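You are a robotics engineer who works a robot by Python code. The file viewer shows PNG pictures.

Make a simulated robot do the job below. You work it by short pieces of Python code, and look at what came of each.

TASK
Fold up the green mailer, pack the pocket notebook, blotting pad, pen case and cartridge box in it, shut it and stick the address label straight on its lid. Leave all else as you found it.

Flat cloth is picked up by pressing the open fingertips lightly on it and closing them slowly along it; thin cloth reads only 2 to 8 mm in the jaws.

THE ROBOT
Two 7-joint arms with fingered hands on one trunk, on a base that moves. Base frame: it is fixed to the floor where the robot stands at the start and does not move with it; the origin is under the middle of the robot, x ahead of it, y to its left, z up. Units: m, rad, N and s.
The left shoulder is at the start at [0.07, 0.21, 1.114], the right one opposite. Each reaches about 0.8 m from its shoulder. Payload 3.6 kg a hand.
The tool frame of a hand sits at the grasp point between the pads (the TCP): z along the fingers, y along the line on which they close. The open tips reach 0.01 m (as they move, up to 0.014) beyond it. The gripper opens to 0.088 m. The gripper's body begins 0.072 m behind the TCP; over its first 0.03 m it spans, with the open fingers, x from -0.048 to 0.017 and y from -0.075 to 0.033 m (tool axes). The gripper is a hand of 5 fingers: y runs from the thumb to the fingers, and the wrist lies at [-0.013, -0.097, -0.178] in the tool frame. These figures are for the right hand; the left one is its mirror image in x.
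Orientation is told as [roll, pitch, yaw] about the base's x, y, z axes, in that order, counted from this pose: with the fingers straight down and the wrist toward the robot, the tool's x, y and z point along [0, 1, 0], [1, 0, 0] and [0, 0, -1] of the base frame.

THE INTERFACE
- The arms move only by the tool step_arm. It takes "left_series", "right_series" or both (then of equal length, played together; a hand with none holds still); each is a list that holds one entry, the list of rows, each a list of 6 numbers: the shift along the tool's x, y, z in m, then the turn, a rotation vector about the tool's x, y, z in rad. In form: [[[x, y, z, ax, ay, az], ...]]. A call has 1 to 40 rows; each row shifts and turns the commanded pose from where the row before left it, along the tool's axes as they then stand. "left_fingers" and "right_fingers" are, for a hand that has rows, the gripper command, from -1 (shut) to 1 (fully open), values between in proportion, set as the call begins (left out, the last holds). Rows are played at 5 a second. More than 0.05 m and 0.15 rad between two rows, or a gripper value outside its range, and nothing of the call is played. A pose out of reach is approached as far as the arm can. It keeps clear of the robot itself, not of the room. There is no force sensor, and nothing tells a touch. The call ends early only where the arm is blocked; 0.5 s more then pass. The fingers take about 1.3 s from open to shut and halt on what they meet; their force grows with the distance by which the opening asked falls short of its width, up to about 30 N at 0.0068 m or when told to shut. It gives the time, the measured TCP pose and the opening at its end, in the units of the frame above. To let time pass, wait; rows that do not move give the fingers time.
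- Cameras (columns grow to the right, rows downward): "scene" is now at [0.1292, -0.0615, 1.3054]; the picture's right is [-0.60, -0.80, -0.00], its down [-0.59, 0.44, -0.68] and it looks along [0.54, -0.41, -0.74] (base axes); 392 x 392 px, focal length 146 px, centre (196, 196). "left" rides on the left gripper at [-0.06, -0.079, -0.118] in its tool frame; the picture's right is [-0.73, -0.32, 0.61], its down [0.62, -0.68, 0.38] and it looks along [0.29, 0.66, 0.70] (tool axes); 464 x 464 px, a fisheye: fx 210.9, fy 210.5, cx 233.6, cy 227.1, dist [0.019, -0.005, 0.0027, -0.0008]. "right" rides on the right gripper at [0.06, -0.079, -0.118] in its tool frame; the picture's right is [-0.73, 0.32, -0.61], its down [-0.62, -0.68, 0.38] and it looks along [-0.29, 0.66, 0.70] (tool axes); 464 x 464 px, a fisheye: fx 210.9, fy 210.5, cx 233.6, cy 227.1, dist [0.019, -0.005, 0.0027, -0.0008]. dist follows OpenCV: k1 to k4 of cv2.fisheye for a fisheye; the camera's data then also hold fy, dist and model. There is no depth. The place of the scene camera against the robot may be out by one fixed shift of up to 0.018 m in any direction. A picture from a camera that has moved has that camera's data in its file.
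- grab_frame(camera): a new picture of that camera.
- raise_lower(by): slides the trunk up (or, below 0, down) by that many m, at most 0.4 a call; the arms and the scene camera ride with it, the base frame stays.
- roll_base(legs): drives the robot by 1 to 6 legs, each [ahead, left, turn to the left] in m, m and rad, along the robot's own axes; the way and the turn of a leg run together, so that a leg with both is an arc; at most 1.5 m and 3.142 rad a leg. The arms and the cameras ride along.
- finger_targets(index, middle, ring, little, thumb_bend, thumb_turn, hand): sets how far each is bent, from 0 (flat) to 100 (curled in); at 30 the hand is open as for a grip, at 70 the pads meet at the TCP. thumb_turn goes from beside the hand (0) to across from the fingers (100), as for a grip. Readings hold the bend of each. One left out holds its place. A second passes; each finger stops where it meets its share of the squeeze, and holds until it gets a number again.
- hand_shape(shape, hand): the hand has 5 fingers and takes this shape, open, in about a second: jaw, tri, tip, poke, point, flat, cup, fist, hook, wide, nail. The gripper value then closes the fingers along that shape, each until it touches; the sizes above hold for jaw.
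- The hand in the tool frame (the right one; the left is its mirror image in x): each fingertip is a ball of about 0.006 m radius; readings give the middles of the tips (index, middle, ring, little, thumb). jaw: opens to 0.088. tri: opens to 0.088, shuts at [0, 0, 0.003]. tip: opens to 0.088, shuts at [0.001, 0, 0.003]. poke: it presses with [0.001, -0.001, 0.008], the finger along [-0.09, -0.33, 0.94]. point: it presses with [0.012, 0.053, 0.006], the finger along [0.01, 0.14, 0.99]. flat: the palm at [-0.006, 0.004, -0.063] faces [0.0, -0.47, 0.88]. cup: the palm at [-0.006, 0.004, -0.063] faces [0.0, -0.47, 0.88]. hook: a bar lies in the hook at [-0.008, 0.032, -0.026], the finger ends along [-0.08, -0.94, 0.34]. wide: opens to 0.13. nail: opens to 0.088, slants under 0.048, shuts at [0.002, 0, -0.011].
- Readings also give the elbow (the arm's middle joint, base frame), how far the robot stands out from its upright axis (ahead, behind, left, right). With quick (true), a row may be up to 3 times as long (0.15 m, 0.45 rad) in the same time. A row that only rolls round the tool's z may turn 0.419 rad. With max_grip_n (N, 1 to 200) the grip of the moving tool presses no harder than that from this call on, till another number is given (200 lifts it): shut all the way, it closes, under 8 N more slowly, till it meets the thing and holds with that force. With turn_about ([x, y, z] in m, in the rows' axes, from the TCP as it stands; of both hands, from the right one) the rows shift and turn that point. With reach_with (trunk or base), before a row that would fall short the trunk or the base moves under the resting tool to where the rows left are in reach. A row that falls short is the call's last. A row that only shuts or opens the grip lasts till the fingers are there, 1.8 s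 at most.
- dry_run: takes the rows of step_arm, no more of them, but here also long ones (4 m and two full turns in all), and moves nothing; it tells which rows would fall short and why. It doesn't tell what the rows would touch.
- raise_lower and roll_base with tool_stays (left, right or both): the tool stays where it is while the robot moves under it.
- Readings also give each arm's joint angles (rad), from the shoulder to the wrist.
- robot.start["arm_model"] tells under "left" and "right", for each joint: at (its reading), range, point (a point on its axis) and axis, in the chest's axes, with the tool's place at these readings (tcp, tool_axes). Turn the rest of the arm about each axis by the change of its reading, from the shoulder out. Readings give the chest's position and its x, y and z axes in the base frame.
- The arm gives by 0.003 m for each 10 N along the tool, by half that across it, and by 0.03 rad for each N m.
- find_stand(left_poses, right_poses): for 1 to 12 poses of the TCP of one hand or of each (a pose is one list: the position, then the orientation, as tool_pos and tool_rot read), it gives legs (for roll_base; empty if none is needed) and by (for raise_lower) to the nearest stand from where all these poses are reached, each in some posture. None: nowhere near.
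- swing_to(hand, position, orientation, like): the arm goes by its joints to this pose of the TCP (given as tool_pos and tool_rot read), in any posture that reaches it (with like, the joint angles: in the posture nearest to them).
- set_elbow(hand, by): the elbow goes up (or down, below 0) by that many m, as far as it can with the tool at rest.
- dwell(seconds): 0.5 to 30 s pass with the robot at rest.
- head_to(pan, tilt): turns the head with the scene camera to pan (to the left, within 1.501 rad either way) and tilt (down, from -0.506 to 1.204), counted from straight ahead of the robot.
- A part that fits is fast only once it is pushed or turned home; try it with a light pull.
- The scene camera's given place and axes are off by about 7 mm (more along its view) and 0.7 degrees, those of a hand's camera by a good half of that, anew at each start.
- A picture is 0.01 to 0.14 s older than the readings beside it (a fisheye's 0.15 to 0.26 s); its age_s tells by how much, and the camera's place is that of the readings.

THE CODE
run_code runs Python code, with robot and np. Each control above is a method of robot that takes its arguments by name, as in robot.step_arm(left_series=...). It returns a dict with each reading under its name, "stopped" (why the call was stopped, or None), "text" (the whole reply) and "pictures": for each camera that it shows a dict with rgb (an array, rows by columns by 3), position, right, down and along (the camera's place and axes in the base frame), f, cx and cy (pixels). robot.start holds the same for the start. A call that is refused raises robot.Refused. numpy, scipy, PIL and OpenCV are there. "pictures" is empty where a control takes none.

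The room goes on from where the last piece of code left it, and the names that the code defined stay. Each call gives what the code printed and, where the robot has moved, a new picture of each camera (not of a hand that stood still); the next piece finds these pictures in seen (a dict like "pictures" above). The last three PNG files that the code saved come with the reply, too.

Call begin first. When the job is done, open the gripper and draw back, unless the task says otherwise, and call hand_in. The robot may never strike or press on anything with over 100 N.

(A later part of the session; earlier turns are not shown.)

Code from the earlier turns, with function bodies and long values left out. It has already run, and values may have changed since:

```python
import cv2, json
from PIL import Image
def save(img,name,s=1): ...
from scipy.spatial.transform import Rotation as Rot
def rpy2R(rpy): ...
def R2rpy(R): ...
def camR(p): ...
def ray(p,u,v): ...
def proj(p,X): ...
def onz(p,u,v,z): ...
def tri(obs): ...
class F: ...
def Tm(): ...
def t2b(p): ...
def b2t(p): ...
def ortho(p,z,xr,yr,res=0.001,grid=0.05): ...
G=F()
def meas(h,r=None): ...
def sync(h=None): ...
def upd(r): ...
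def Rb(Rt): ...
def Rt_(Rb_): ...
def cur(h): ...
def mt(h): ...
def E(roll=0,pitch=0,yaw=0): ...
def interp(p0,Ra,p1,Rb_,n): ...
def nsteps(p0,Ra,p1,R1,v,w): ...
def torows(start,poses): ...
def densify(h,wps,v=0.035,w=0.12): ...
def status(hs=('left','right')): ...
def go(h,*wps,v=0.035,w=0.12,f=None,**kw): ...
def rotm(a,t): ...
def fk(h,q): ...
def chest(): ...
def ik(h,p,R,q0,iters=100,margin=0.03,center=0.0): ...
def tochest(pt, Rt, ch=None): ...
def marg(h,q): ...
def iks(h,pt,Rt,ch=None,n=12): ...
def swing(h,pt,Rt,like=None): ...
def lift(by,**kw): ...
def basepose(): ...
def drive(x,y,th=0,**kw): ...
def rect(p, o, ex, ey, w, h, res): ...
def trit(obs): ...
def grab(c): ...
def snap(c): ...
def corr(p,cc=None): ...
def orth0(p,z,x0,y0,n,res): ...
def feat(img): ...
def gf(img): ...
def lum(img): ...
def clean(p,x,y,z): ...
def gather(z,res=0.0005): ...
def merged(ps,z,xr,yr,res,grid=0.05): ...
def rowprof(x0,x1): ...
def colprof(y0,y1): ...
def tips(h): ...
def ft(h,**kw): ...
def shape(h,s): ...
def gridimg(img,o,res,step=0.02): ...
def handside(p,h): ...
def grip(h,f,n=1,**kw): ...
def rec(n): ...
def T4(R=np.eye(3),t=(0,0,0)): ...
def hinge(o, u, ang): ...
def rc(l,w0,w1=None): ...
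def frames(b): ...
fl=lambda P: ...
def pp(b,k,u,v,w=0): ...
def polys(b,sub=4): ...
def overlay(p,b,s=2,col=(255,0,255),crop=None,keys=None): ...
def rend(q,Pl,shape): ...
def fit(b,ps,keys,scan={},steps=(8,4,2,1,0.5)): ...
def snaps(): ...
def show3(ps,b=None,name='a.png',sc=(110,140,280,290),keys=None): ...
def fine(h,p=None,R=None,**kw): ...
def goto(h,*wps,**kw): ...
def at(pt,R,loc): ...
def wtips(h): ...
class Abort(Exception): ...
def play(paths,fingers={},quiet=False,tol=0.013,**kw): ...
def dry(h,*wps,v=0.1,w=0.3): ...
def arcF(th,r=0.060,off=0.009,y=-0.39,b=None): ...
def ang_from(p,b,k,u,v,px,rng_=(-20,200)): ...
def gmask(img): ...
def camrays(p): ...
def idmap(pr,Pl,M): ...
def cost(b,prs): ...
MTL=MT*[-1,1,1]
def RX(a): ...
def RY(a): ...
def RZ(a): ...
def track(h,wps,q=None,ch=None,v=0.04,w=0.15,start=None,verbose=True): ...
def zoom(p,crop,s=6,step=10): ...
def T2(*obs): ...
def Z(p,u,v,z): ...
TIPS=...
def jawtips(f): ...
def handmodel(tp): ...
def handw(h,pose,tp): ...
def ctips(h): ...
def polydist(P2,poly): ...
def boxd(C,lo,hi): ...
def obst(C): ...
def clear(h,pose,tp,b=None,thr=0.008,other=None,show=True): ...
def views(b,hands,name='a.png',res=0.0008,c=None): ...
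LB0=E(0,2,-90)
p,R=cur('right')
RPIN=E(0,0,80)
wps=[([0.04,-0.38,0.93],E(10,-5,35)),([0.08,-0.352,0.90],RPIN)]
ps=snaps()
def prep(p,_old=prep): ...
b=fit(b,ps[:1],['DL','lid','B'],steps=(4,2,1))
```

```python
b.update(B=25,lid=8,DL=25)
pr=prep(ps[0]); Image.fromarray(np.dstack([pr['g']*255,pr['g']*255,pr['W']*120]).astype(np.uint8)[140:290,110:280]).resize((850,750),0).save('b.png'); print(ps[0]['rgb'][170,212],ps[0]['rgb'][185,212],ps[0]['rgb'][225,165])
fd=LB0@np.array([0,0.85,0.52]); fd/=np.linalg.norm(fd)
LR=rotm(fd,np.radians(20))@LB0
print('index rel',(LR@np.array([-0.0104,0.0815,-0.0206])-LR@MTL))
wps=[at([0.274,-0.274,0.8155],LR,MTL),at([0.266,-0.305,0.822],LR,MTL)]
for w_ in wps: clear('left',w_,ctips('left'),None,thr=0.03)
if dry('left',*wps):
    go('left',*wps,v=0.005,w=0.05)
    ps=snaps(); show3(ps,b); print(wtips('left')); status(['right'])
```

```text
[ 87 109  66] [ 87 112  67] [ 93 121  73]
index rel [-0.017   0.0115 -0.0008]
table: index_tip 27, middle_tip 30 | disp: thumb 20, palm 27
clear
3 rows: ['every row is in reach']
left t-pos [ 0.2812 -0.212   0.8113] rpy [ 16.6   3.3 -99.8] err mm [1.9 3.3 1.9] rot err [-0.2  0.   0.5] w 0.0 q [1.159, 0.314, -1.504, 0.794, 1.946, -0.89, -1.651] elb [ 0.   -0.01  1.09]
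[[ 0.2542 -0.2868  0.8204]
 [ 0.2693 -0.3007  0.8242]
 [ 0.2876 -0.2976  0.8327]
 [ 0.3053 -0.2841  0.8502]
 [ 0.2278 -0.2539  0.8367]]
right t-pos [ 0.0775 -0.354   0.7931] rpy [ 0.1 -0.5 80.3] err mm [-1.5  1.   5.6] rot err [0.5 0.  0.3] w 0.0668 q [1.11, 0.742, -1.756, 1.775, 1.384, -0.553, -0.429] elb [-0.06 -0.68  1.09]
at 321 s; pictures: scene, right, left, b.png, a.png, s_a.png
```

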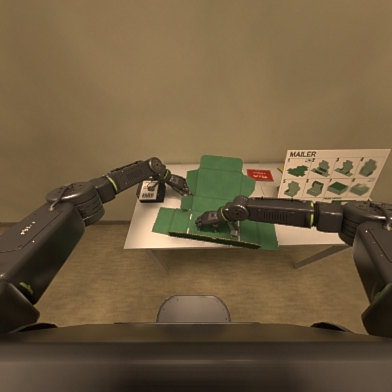

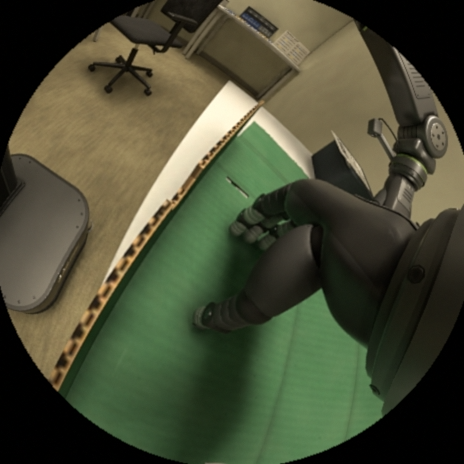

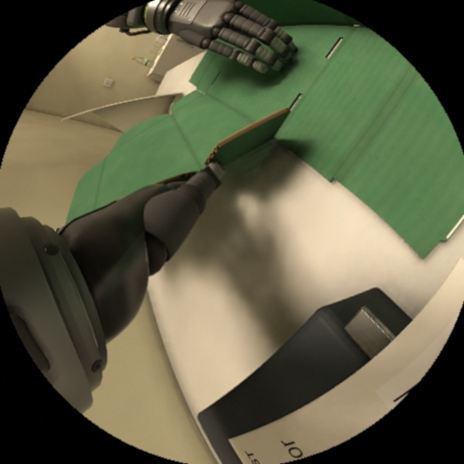

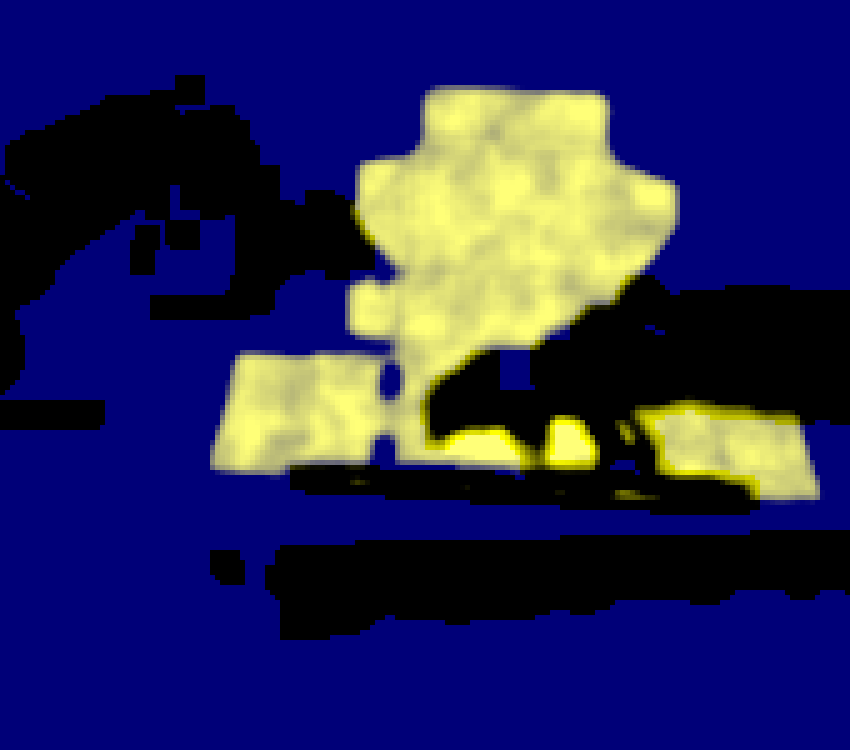

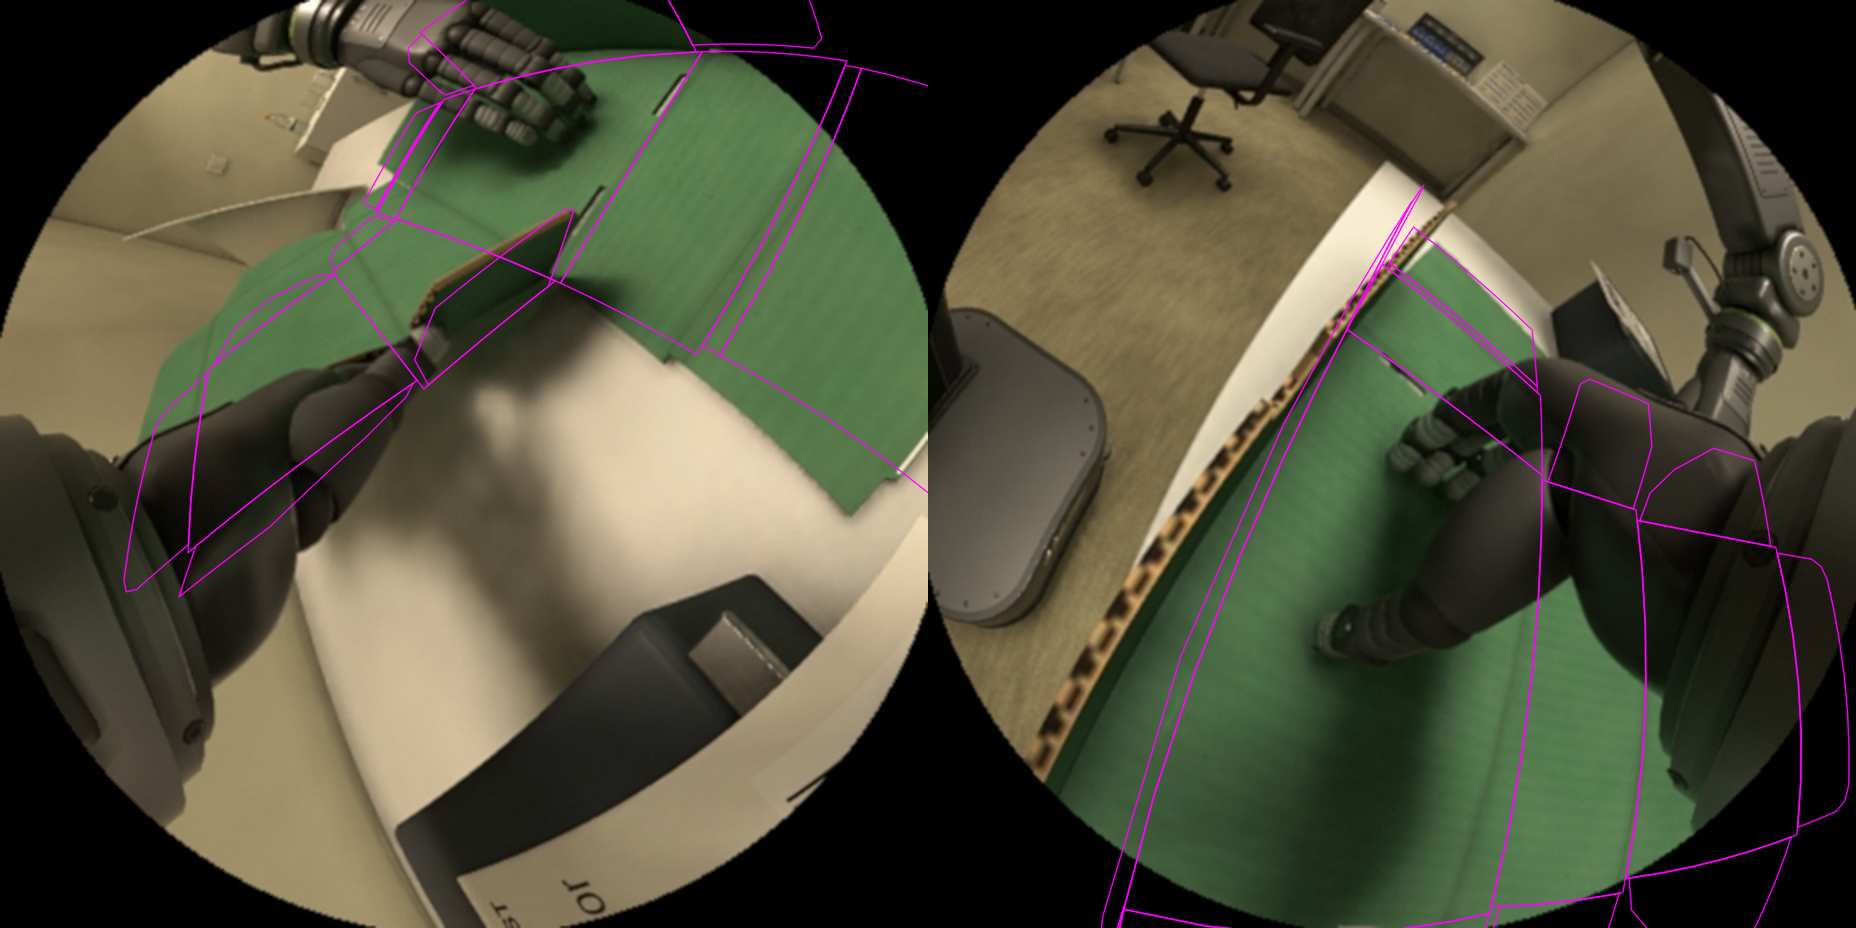

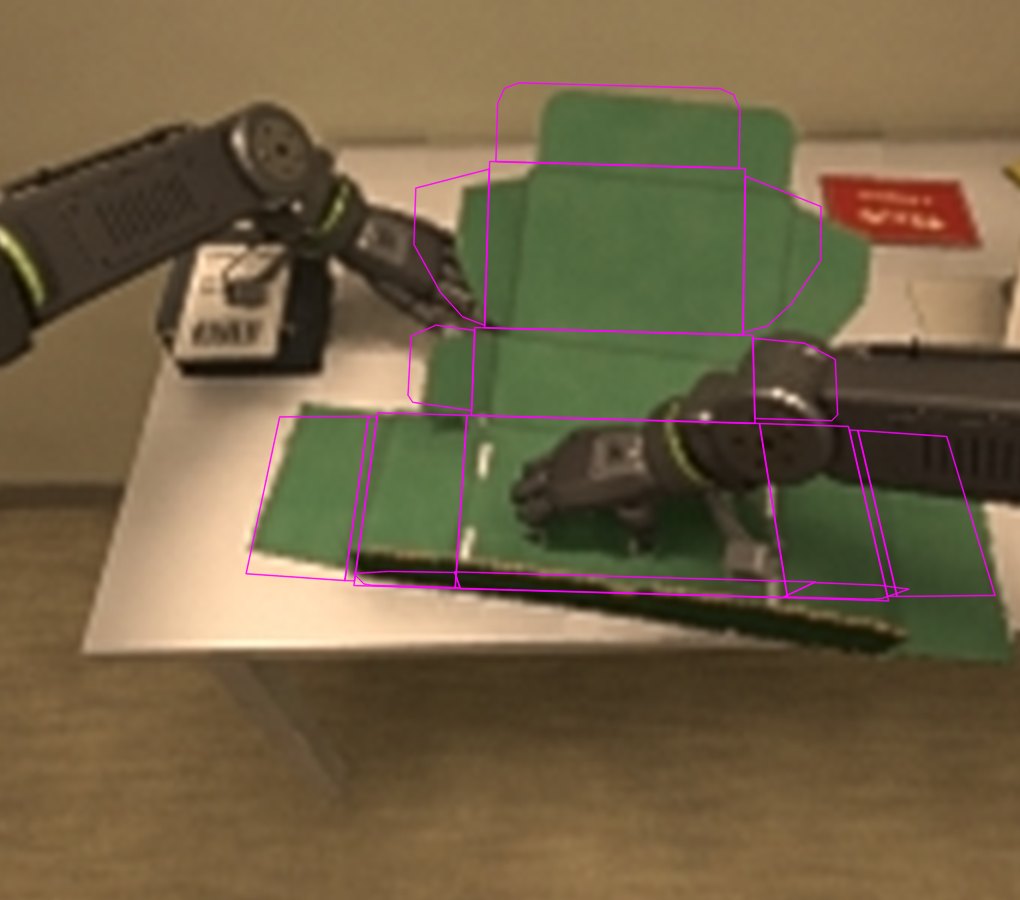

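```python
def prep(p):
    q=corr(p); rgb=p['rgb']; R_=camrays(p)
    if p['cam']=='scene':
        u,v=proj(q,t2b(G.focus))[0]; x0=int(np.clip(u-80,0,232)); y0=int(np.clip(v-75,0,262)); s=3
        rgb=cv2.resize(rgb[y0:y0+130,x0:x0+160],None,fx=s,fy=s,interpolation=cv2.INTER_CUBIC); R_=cv2.resize(R_[y0:y0+130,x0:x0+160],None,fx=s,fy=s)
        q=dict(q,f=q['f']*s,cx=(q['cx']-x0+0.5)*s-0.5,cy=(q['cy']-y0+0.5)*s-0.5)
    fb=cv2.GaussianBlur(rgb.astype(np.float32),(0,0),0.7)
    ratio=(fb[...,1]-np.maximum(fb[...,0],fb[...,2]))/(fb[...,1]+4)
    g=np.clip((ratio+0.03)/0.14,0,1) if p['cam']=='scene' else np.clip((ratio-0.04)/0.16,0,1)
    dark=((fb.max(2)<(100 if p['cam']=='scene' else 110))&(ratio<0.13)&((fb[...,1]-fb[...,2])<(24 if p['cam']=='scene' else 22)))|(fb.max(2)<9)
    dark=cv2.morphologyEx(dark.astype(np.uint8),cv2.MORPH_OPEN,np.ones((3,3)))
    W=1-cv2.dilate(dark,np.ones((3,3))).astype(np.float32)
    if p['cam']!='scene':
        U,V=np.meshgrid(np.arange(464),np.arange(464)); W*=np.hypot(U-232,V-230)<232
        own=np.zeros((464,464),np.uint8); C,r,N=handw(p['cam'],p['tpose'],p['tips']); uv=proj(q,t2b(C)); d=np.linalg.norm(C-b2t(q['position']),axis=1)
        for a,rr,dd,n in zip(uv,r,d,N):
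            if n not in('camera','wrist'): cv2.circle(own,(int(a[0]),int(a[1])),int(215*np.arcsin(min((rr+0.002)/dd,1))),1,-1)
        W*=1-own; W*=~(((U>345) if p['cam']=='right' else (U<119))&(V>200))
    D=(R_@(Tm().T@camR(q)).T.astype(np.float32))
    return dict(q=q,g=g,W=W,D=D,o=b2t(q['position']),I=np.log(fb[...,1]+8),w=0.6 if p['cam']=='scene' else 1.0)
G.focus=[0.13,-0.37,0.83]
def snap(c):
    p=dict(grab(c)); p['cam']=c
    if c!='scene': p['tpose']=mt(c); p['tips']=ctips(c)
    return p
ft('left',thumb_bend=100,thumb_turn=100); upd(robot.dwell(seconds=0.8)); print(G.r['left_bend'],tips('left'))
ps=snaps()
b=fit({**b,'yaw':-8,'x':0.105,'y':-0.388,'F':82,'BL':20,'DL':15},ps,['x','y','z','yaw','F','B','lid','BL','DL','pitch','roll'],steps=(8,4,2,1)); show3(ps,b)
clear('left',mt('left'),ctips('left'),b,thr=0.01)
Image.fromarray(np.hstack([cv2.resize(np.dstack([pr['g']*255,pr['g']*255,pr['W']*120]).astype(np.uint8),(464,464)) for pr in map(prep,ps)])).save('b.png')
```

```text
[1.0, 0.0, 0.0, 1.0, 95.0, 14.0] [[-0.0087  0.0792 -0.0173]
 [ 0.0092  0.0905 -0.0159]
 [ 0.0275  0.0819 -0.0191]
 [ 0.0453  0.063  -0.0291]
 [-0.0369  0.034  -0.0371]]
fit {'x': 0.096, 'y': -0.3838, 'z': 0.7778, 'yaw': -8.3, 'F': 106.0, 'B': 33.0, 'lid': 8.0, 'BL': 21.0, 'DL': 47.0, 'pitch': 0.7, 'roll': 0.0} cost 16572
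B: index_tip 2, index 6 | BL: thumb 1, thumb_tip 4, index_tip 4, index 7 | lid: middle -5, middle_tip -1, index_tip 0, ring 0 | DL: index -8, middle -5, index_tip -4, ring -2
at 323 s; pictures: scene, left, a.png, s_a.png, b.png
```

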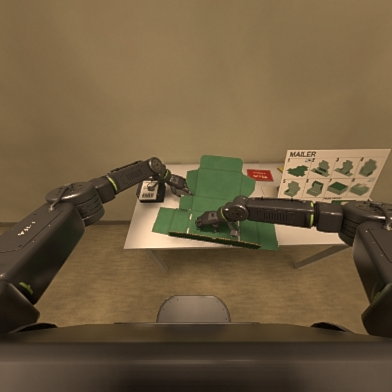

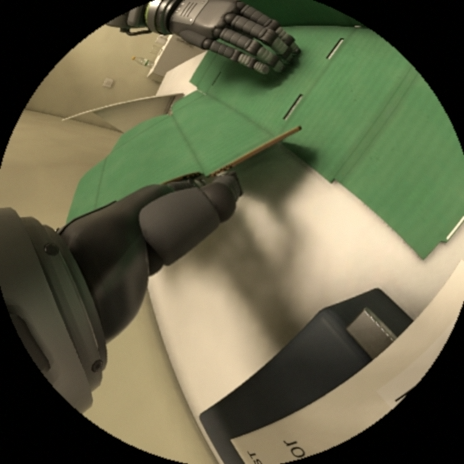

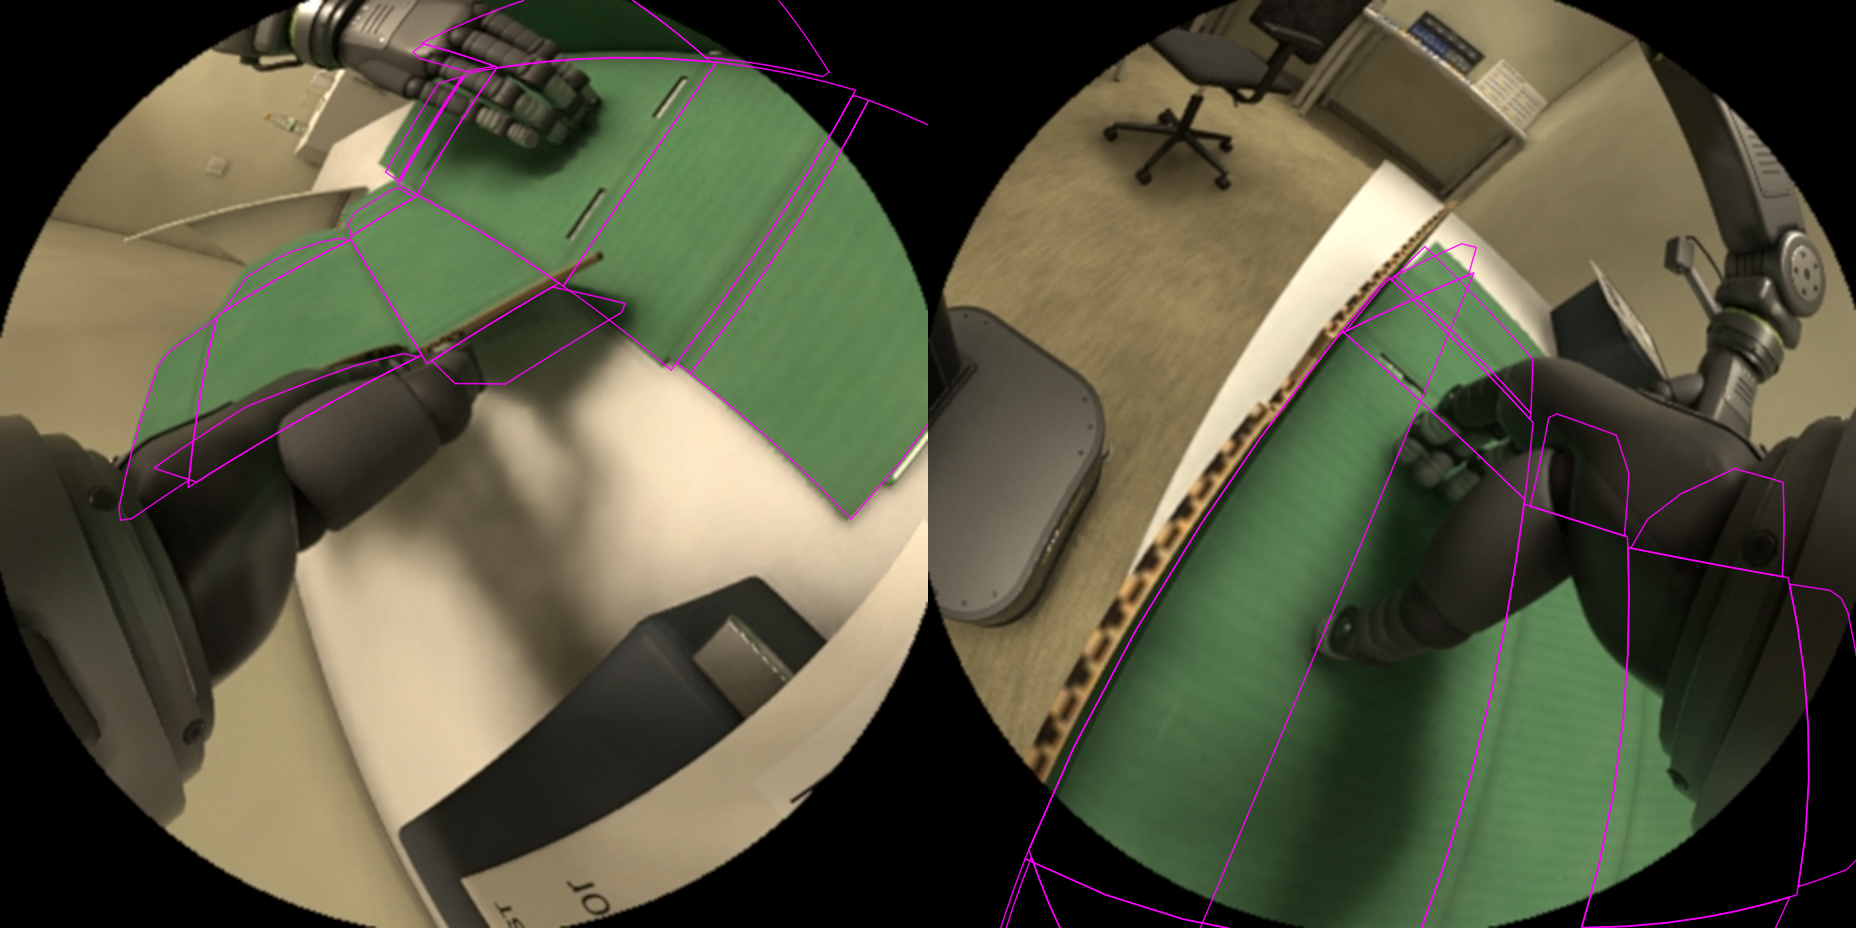

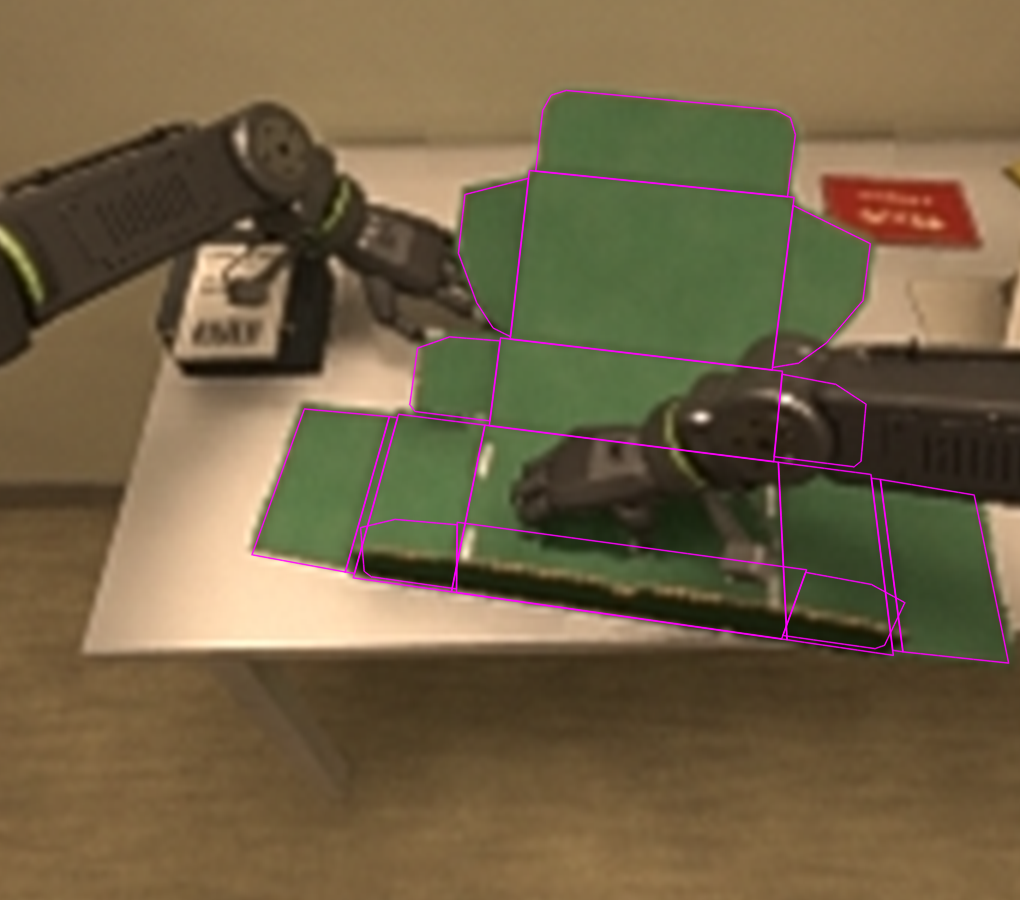

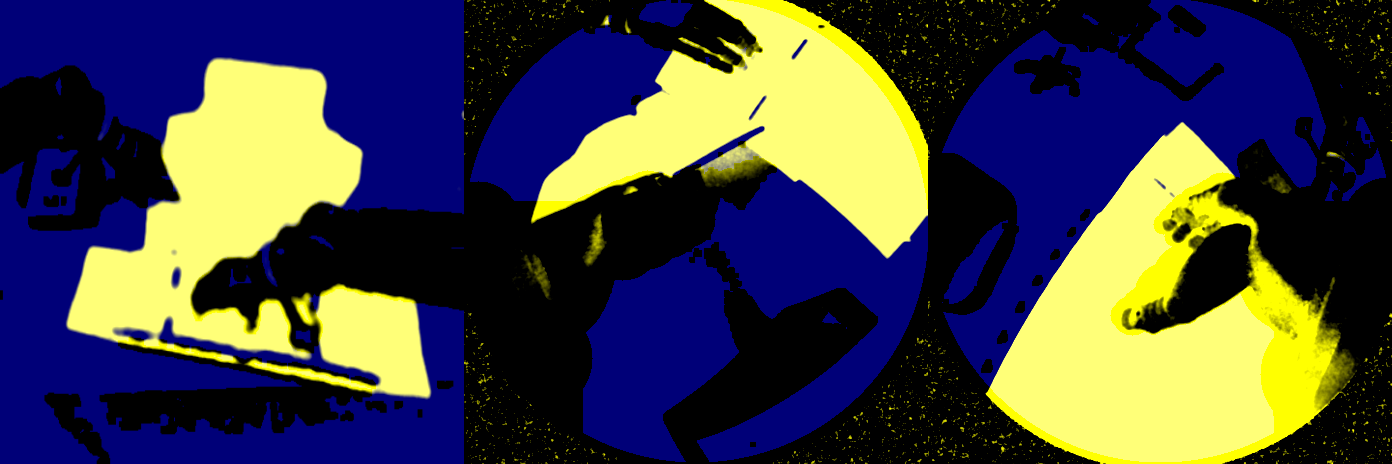

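```python
b=fit({**b,'z':0.782,'pitch':0,'roll':0,'F':82,'BL':30,'DL':25,'B':28},ps,['x','y','yaw','B','lid'],steps=(4,2,1))
M=frames(b); loc=np.linalg.inv(M['B'])@np.r_[wtips('left')[1],1]; print('middle tip in B frame',loc)
p0,Rl0=cur('left')
Rfin=RZ(b['yaw'])@E(0,-6,-92)
def blend(Ra,Rb2,t): return Ra@Rot.from_rotvec(Rot.from_matrix(Ra.T@Rb2).as_rotvec()*t).as_matrix()
def backpose(th,t,r,yy,off):
    R=blend(Rl0,Rfin,t); return at(pp({**b,'B':th},'B',r,yy,-off),R,MTL)
PL=[]
for th,t,r,yy,off in [(35,0.1,0.098,0.099,0.002),(45,0.35,0.098,0.098,0.008),(55,0.6,0.098,0.096,0.015),(65,0.85,0.098,0.092,0.021),(75,1,0.096,0.085,0.025)]:
    PL.append(backpose(th,t,r,yy,off)); print(th,end=' '); clear('left',PL[-1],ctips('left'),{**b,'B':th,'lid':5,'DL':5,'BL':15},thr=0.004)
dry('left',*PL)
```

```text
fit {'x': 0.1008, 'y': -0.385, 'yaw': -7.7, 'B': 32.0, 'lid': 8.0} cost 21314
middle tip in B frame [ 0.0934  0.1027 -0.0073  1.    ]
35 B: index_tip 3 | lid: middle -8, ring -6, middle_tip -5, index_tip -2 | DL: little -8, ring -7, middle -6, index_tip -3
45 B: index_tip 4 | lid: index_tip -6, middle -6, index 0, ring 1 | DL: little -9, ring -9, middle -8, palm -7
55 lid: index_tip -6, index -5, middle 2 | DL: middle -10, palm -9, index -8, index_tip -6
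65 lid: index -5, index_tip -2 | DL: palm -12, index -10, index_tip 0, middle 1
75 lid: index -2, index_tip 1 | DL: palm -4, index -3
5 rows: ['every row is in reach']
at 323 s; pictures: scene
```

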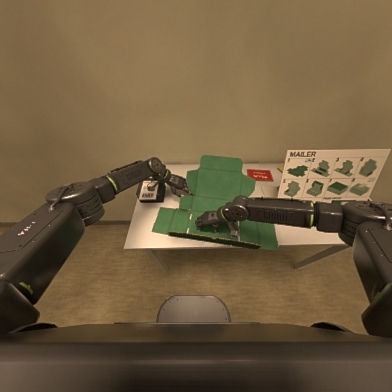

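```python
PL=[backpose(*a) for a in [(36,0.1,0.095,0.102,0.009),(45,0.35,0.095,0.101,0.012),(55,0.6,0.095,0.099,0.017),(65,0.85,0.095,0.095,0.022),(75,1,0.094,0.088,0.025)]]
go('left',*PL,v=0.005,w=0.05); status(['right']); print(G.r['left_bend'])
ps=snaps()
b=fit({**b,'B':70,'lid':8,'BL':20,'DL':10},ps,['x','y','yaw','B','lid','BL','DL'],steps=(8,4,2,1)); show3(ps,b,sc=(110,110,280,260))
clear('left',mt('left'),ctips('left'),b,thr=0.006)
```

```text
left t-pos [ 0.2389 -0.2248  0.8437] rpy [  0.5  -6.1 -99.5] err mm [-0.5  1.6  3.2] rot err [-0.1 -0.4  0.3] w 0.0461 q [1.171, 0.309, -1.426, 0.764, 2.07, -1.171, -1.538] elb [ 0.01 -0.01  1.09]
right t-pos [ 0.0798 -0.3536  0.793 ] rpy [-0.2 -0.6 80.2] err mm [0.8 1.4 5.5] rot err [ 0.5 -0.3  0.2] w 0.0673 q [1.11, 0.74, -1.756, 1.777, 1.368, -0.55, -0.415] elb [-0.05 -0.69  1.09]
[4.0, 0.0, 0.0, 0.0, 100.0, 26.0]
fit {'x': 0.0996, 'y': -0.385, 'yaw': -8.3, 'B': 70.0, 'lid': 4.0, 'BL': 20.0, 'DL': 34.0} cost 22600
lid: index -8, index_tip -6, middle 2 | DL: index -8, index_tip -4, middle 2, thumb_tip 6
at 326 s; pictures: scene, left, a.png, s_a.png
```

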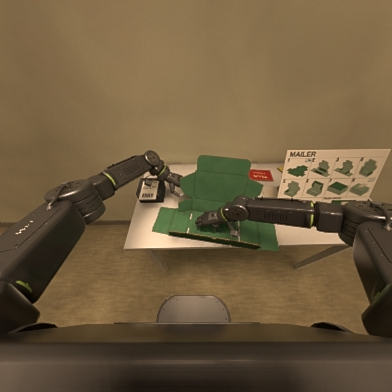

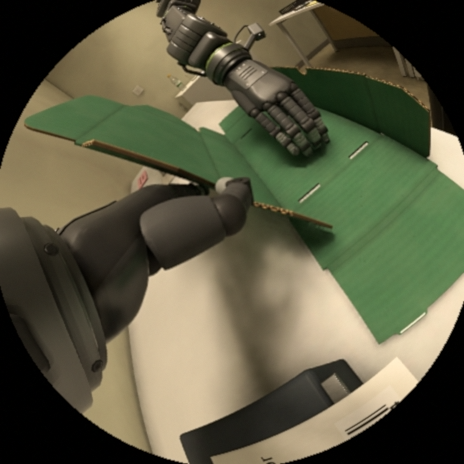

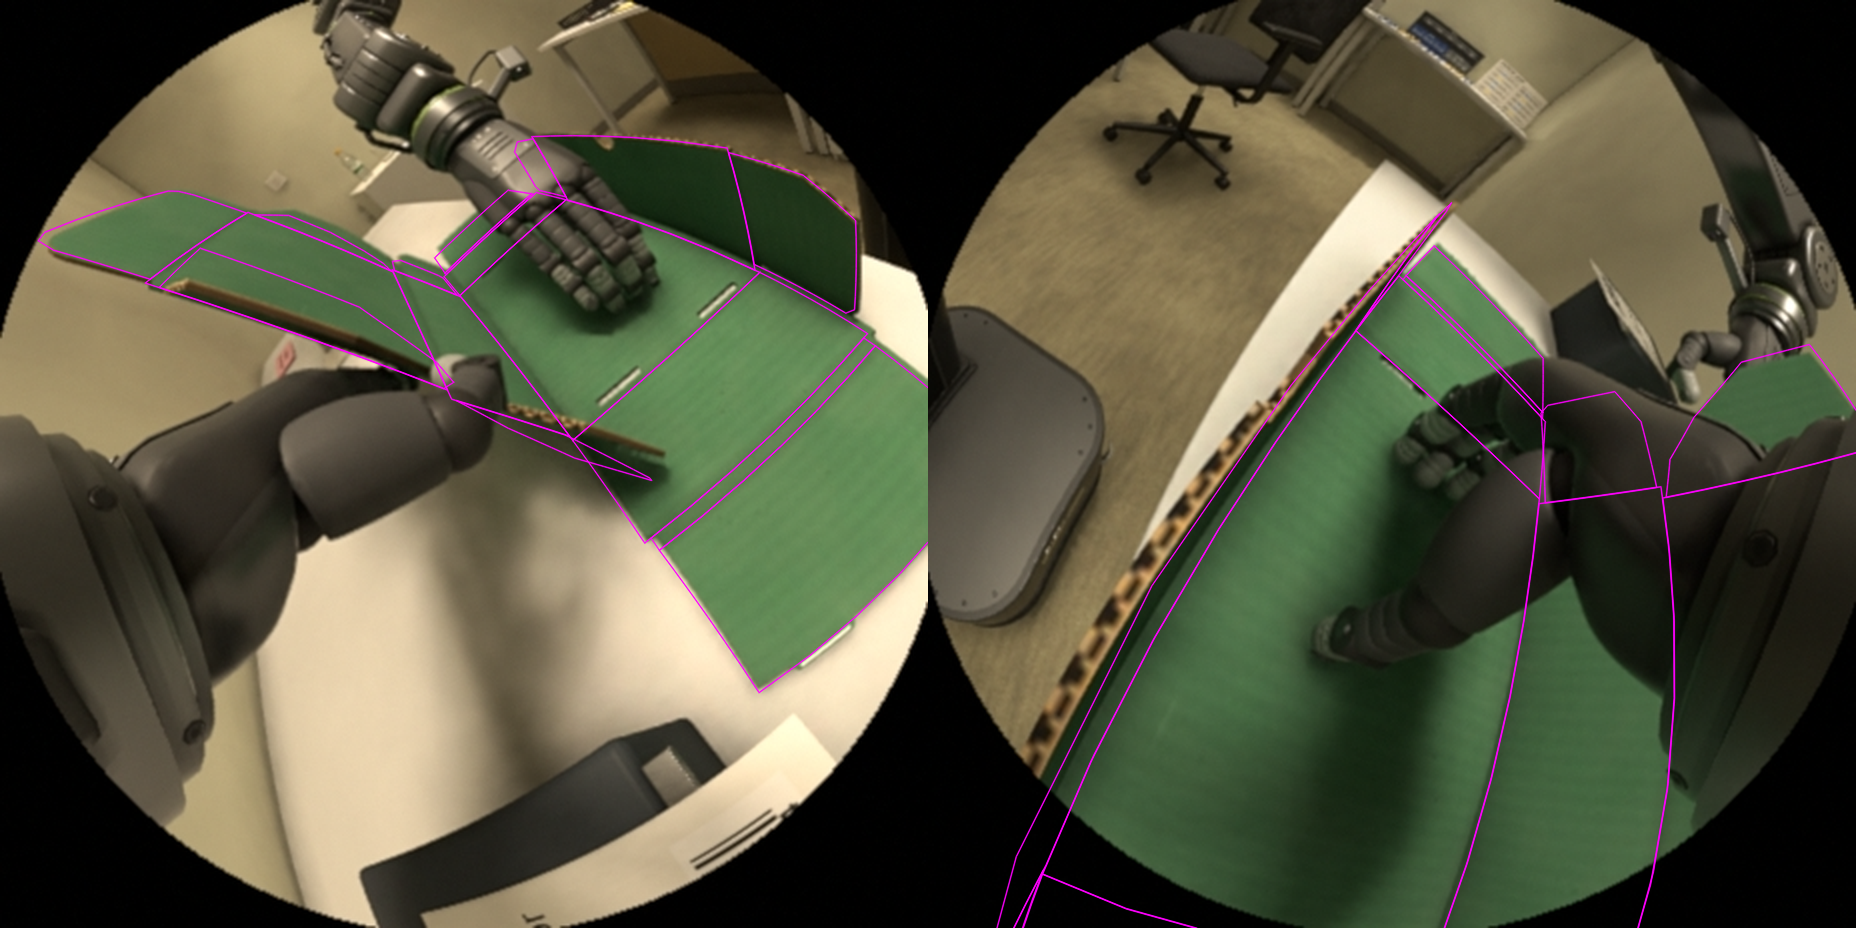

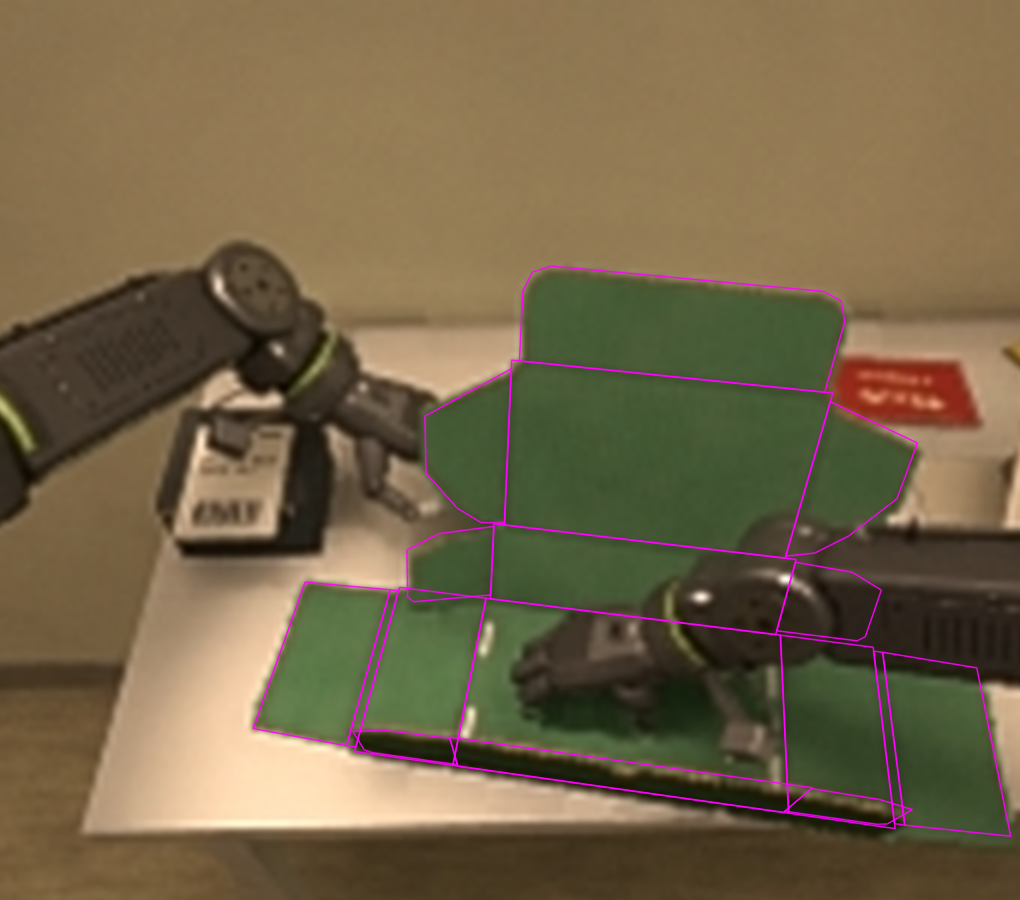

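```python
b.update(BL=32,DL=20)
p,R=cur('right'); piv=np.array([0.003,0,0.003])
PINL=at(p+R@piv,rotm(R[:,1],np.radians(-20))@R,piv); print('lean z axis',PINL[1][:,2])
IT=np.array([-0.0104,0.0815,-0.0206])
def ipose(th,r,yy,dyaw=0,pitch=0,off=0.0085,bb=None):
    bb=bb or b
    return at(pp({**bb,'B':th},'B',r,yy,-off),RZ(bb['yaw'])@E(0,pitch,-90+dyaw),IT)
T50=TIPS['flat'][:4]+[[0.053,-0.014,-0.009]]; T75=TIPS['flat'][:4]+[[0.028,-0.012,0.002]]
for th in (85,100,112,124):
    print(th,'R:',end=' '); clear('right',PINL,ctips('right'),{**b,'B':th,'lid':0},thr=0.006)
print('entry'); clear('left',ipose(85,0.09,0.09,10),T50,{**b,'B':85},thr=0.008); clear('left',ipose(85,0.06,0.075,10),T50,{**b,'B':85},thr=0.008)
for th in (85,100,112,124):
    po=ipose(th,0.06,0.075,0); C,r,N=handw('left',po,T75); l=np.linalg.inv(frames({**b,'B':th})['B'])@np.r_[C[N.index('thumb_tip')],1]
    print(th,'thumb in B',l[:3].round(3),end=' '); clear('left',po,T75,{**b,'B':th,'lid':0,'BL':0},thr=0.006,other=('right',PINL,ctips('right')))
dry('right',PINL); dry('left',ipose(85,0.09,0.09,10),ipose(85,0.06,0.075,10),ipose(85,0.06,0.075,0),ipose(124,0.06,0.075,0))
```

```text
lean z axis [ 0.3368 -0.0594 -0.9397]
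85 R: table: index_tip -3, thumb_tip -2, middle_tip 1, index 4 | base: index_tip -5, thumb_tip -4, middle_tip -1, index 2
100 R: table: index_tip -3, thumb_tip -2, middle_tip 1, index 4 | base: index_tip -5, thumb_tip -4, middle_tip -1, index 2
112 R: table: index_tip -3, thumb_tip -2, middle_tip 1, index 4 | base: index_tip -5, thumb_tip -4, middle_tip -1, index 2
124 R: table: index_tip -3, thumb_tip -2, middle_tip 1, index 4 | base: index_tip -5, thumb_tip -4, middle_tip -1, index 2 | lid: wrist -14, flange -6 | T: wrist -20, flange 6
entry
lid: index -4, index_tip 0 | DL: index -4, palm 0, thumb 7
B: index -5, index_tip -1 | BL: thumb -1 | lid: index -9, index_tip 7, middle 7 | DL: index -9, palm -7, thumb 2, middle 7
85 thumb in B [0.036 0.168 0.007] B: index -3, index_tip -1 | BL: thumb -2, thumb_tip 0 | lid: index -5 | DL: index -5, palm 0
100 thumb in B [0.041 0.168 0.013] B: index_tip -1, index -1 | BL: thumb -1, thumb_tip 6 | lid: index 0 | DL: index 4
112 thumb in B [0.046 0.168 0.016] B: index_tip -1, index 1 | BL: thumb 0 | lid: index 3
124 thumb in B [0.051 0.168 0.019] B: index_tip -1, index 2 | BL: thumb 0 | lid: index 5
2 rows: ['every row is in reach']
4 rows: ['every row is in reach']
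at 326 s; pictures: scene
```

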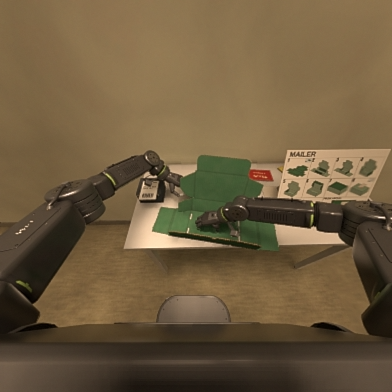

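```python
go('left',ipose(85,0.094,0.092,0,pitch=-3,off=0.012),v=0.005,w=0.05)
go('right',PINL,v=0.005,w=0.04); print(wtips('right'))
ft('left',thumb_bend=60,thumb_turn=45); upd(robot.dwell(seconds=1.0)); print(G.r['left_bend'],tips('left'))
ps=snaps()
b=fit({**b,'B':83},ps,['x','y','yaw','B','lid'],steps=(4,2,1)); show3(ps,b,sc=(110,110,280,260))
l=np.linalg.inv(frames(b)['B'])@np.c_[wtips('left'),np.ones(5)].T; print(l.T[:,:3])
```

```text
left t-pos [ 0.2277 -0.2255  0.8519] rpy [  0.3  -3.2 -98.1] err mm [1.3 3.9 2.1] rot err [-0.2 -0.3  0.2] w 0.048 q [1.215, 0.386, -1.513, 0.958, 2.054, -1.082, -1.391] elb [0.   0.01 1.11]
right t-pos [ 0.0753 -0.3542  0.792 ] rpy [-20.1  -0.7  80.2] err mm [-2.5  0.6  3.7] rot err [ 0.7 -0.2  0.2] w 0.0692 q [0.906, 0.803, -1.625, 1.976, 0.557, -0.609, -0.01] elb [-0.09 -0.7   1.06]
[[ 0.0813 -0.3136  0.7887]
 [ 0.0918 -0.3156  0.7917]
 [ 0.1043 -0.318   0.8   ]
 [ 0.1109 -0.3185  0.8172]
 [ 0.0689 -0.3956  0.7897]]
[5.0, 0.0, 0.0, 2.0, 55.0, 37.0] [[-0.0048  0.0773 -0.0158]
 [ 0.0077  0.0917 -0.0184]
 [ 0.0275  0.0819 -0.0191]
 [ 0.0448  0.063  -0.0291]
 [-0.062  -0.0232 -0.021 ]]
fit {'x': 0.0972, 'y': -0.3862, 'yaw': -8.9, 'B': 79.0, 'lid': 4.0} cost 11607
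[[ 0.095   0.1006 -0.0086]
 [ 0.1009  0.0865 -0.0204]
 [ 0.1048  0.0966 -0.0397]
 [ 0.1168  0.1163 -0.0547]
 [ 0.0831  0.2005  0.0487]]
at 332 s; pictures: scene, right, left, a.png, s_a.png
```

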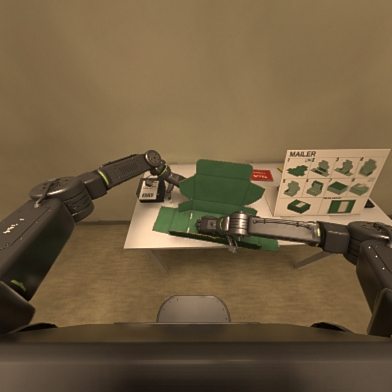

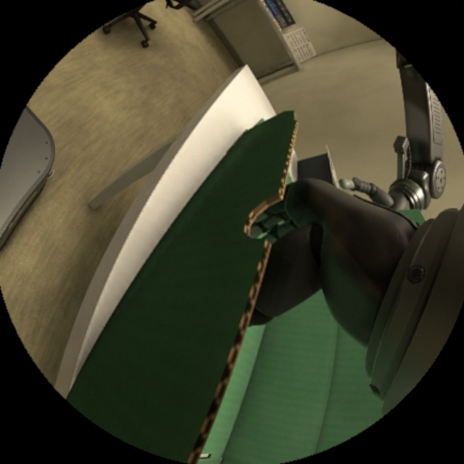

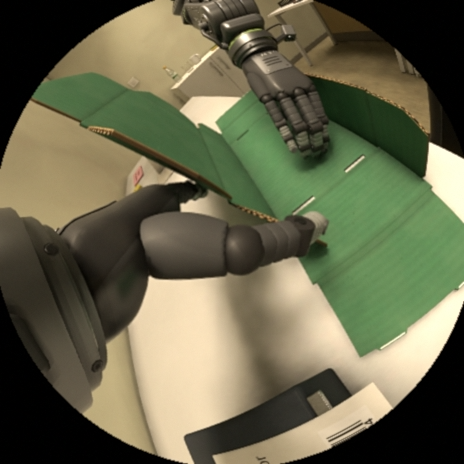

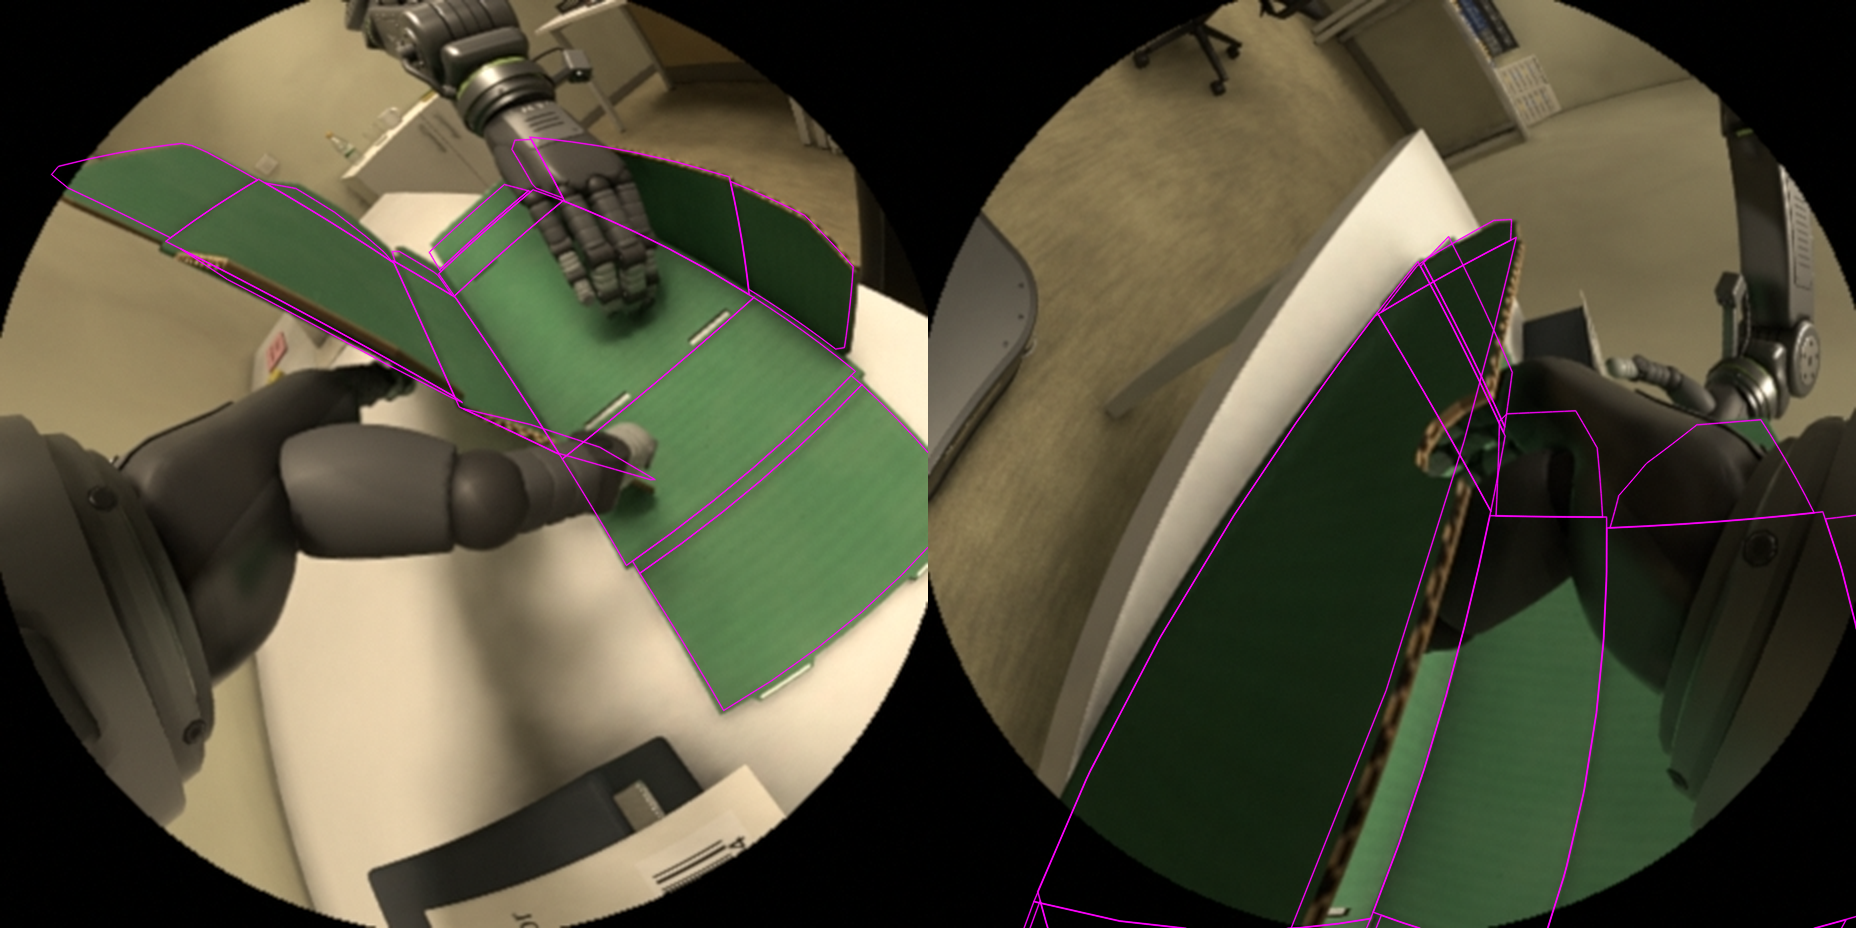

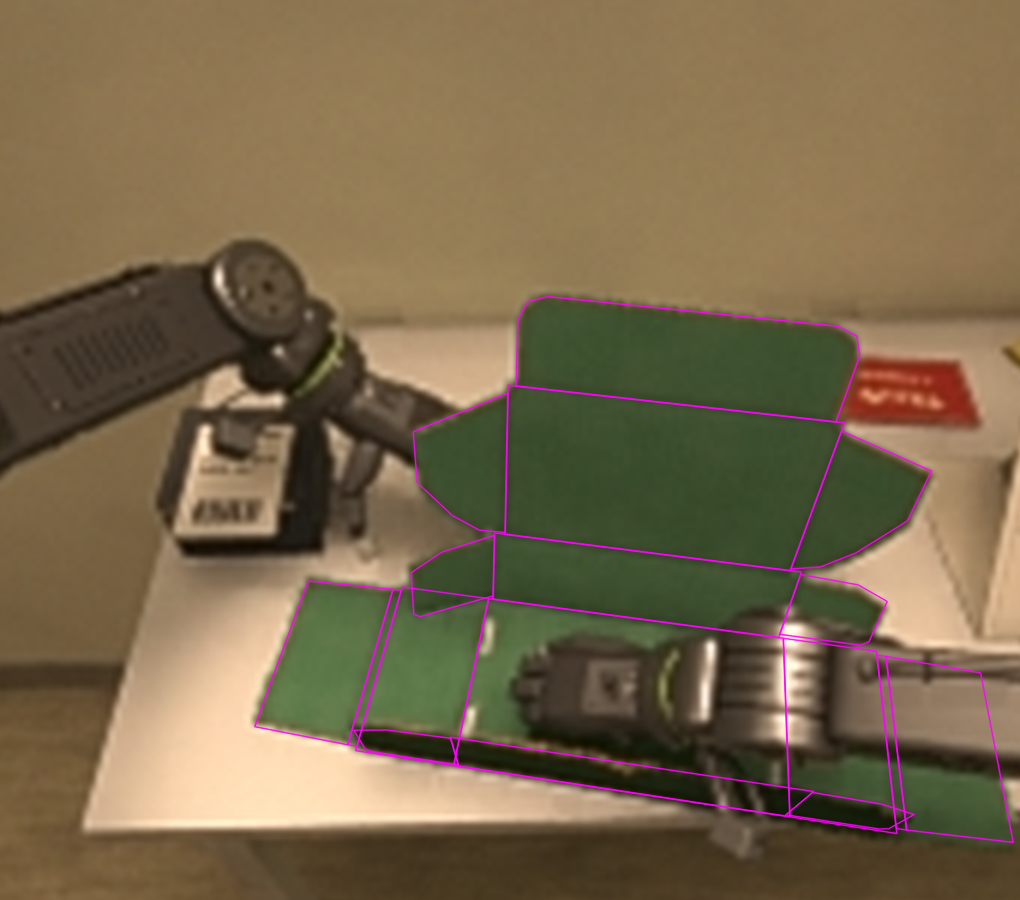

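```python
p,R=cur('right'); go('right',(p+[0,0,-0.0015],R),quiet=True)
go('left',ipose(80,0.092,0.066,3,pitch=-3,off=0.005),ipose(82,0.058,0.064,3,pitch=-2,off=0.004),v=0.005,w=0.05)
def inB(h,bb=None,k='B'): return (np.linalg.inv(frames(bb or b)[k])@np.c_[wtips(h),np.ones(5)].T).T[:,:3]
print(inB('left'))
ps=snaps(); b=fit(b,ps,['x','y','yaw','B','lid'],steps=(4,2,1)); show3(ps,b,sc=(110,110,280,260)); print(inB('left'))
```

```text
left t-pos [ 0.2081 -0.2565  0.8192] rpy [  0.   -2.5 -95.5] err mm [-1.2  0.3  3.8] rot err [-0.5  0.   0.4] w 0.1004 q [1.15, 0.351, -1.529, 1.0, 1.983, -0.97, -1.299] elb [-0.   -0.    1.09]
[[ 0.0592  0.0679 -0.0039]
 [ 0.0642  0.055  -0.0181]
 [ 0.0681  0.066  -0.0369]
 [ 0.0802  0.0863 -0.051 ]
 [ 0.0473  0.1656  0.0564]]
fit {'x': 0.0984, 'y': -0.385, 'yaw': -8.9, 'B': 87.0, 'lid': 6.0} cost 15594
[[ 0.058   0.0665 -0.0111]
 [ 0.061   0.0537 -0.0259]
 [ 0.0622  0.0646 -0.045 ]
 [ 0.0723  0.0849 -0.0606]
 [ 0.0546  0.1643  0.0503]]
at 336 s; pictures: scene, left, a.png, s_a.png
```

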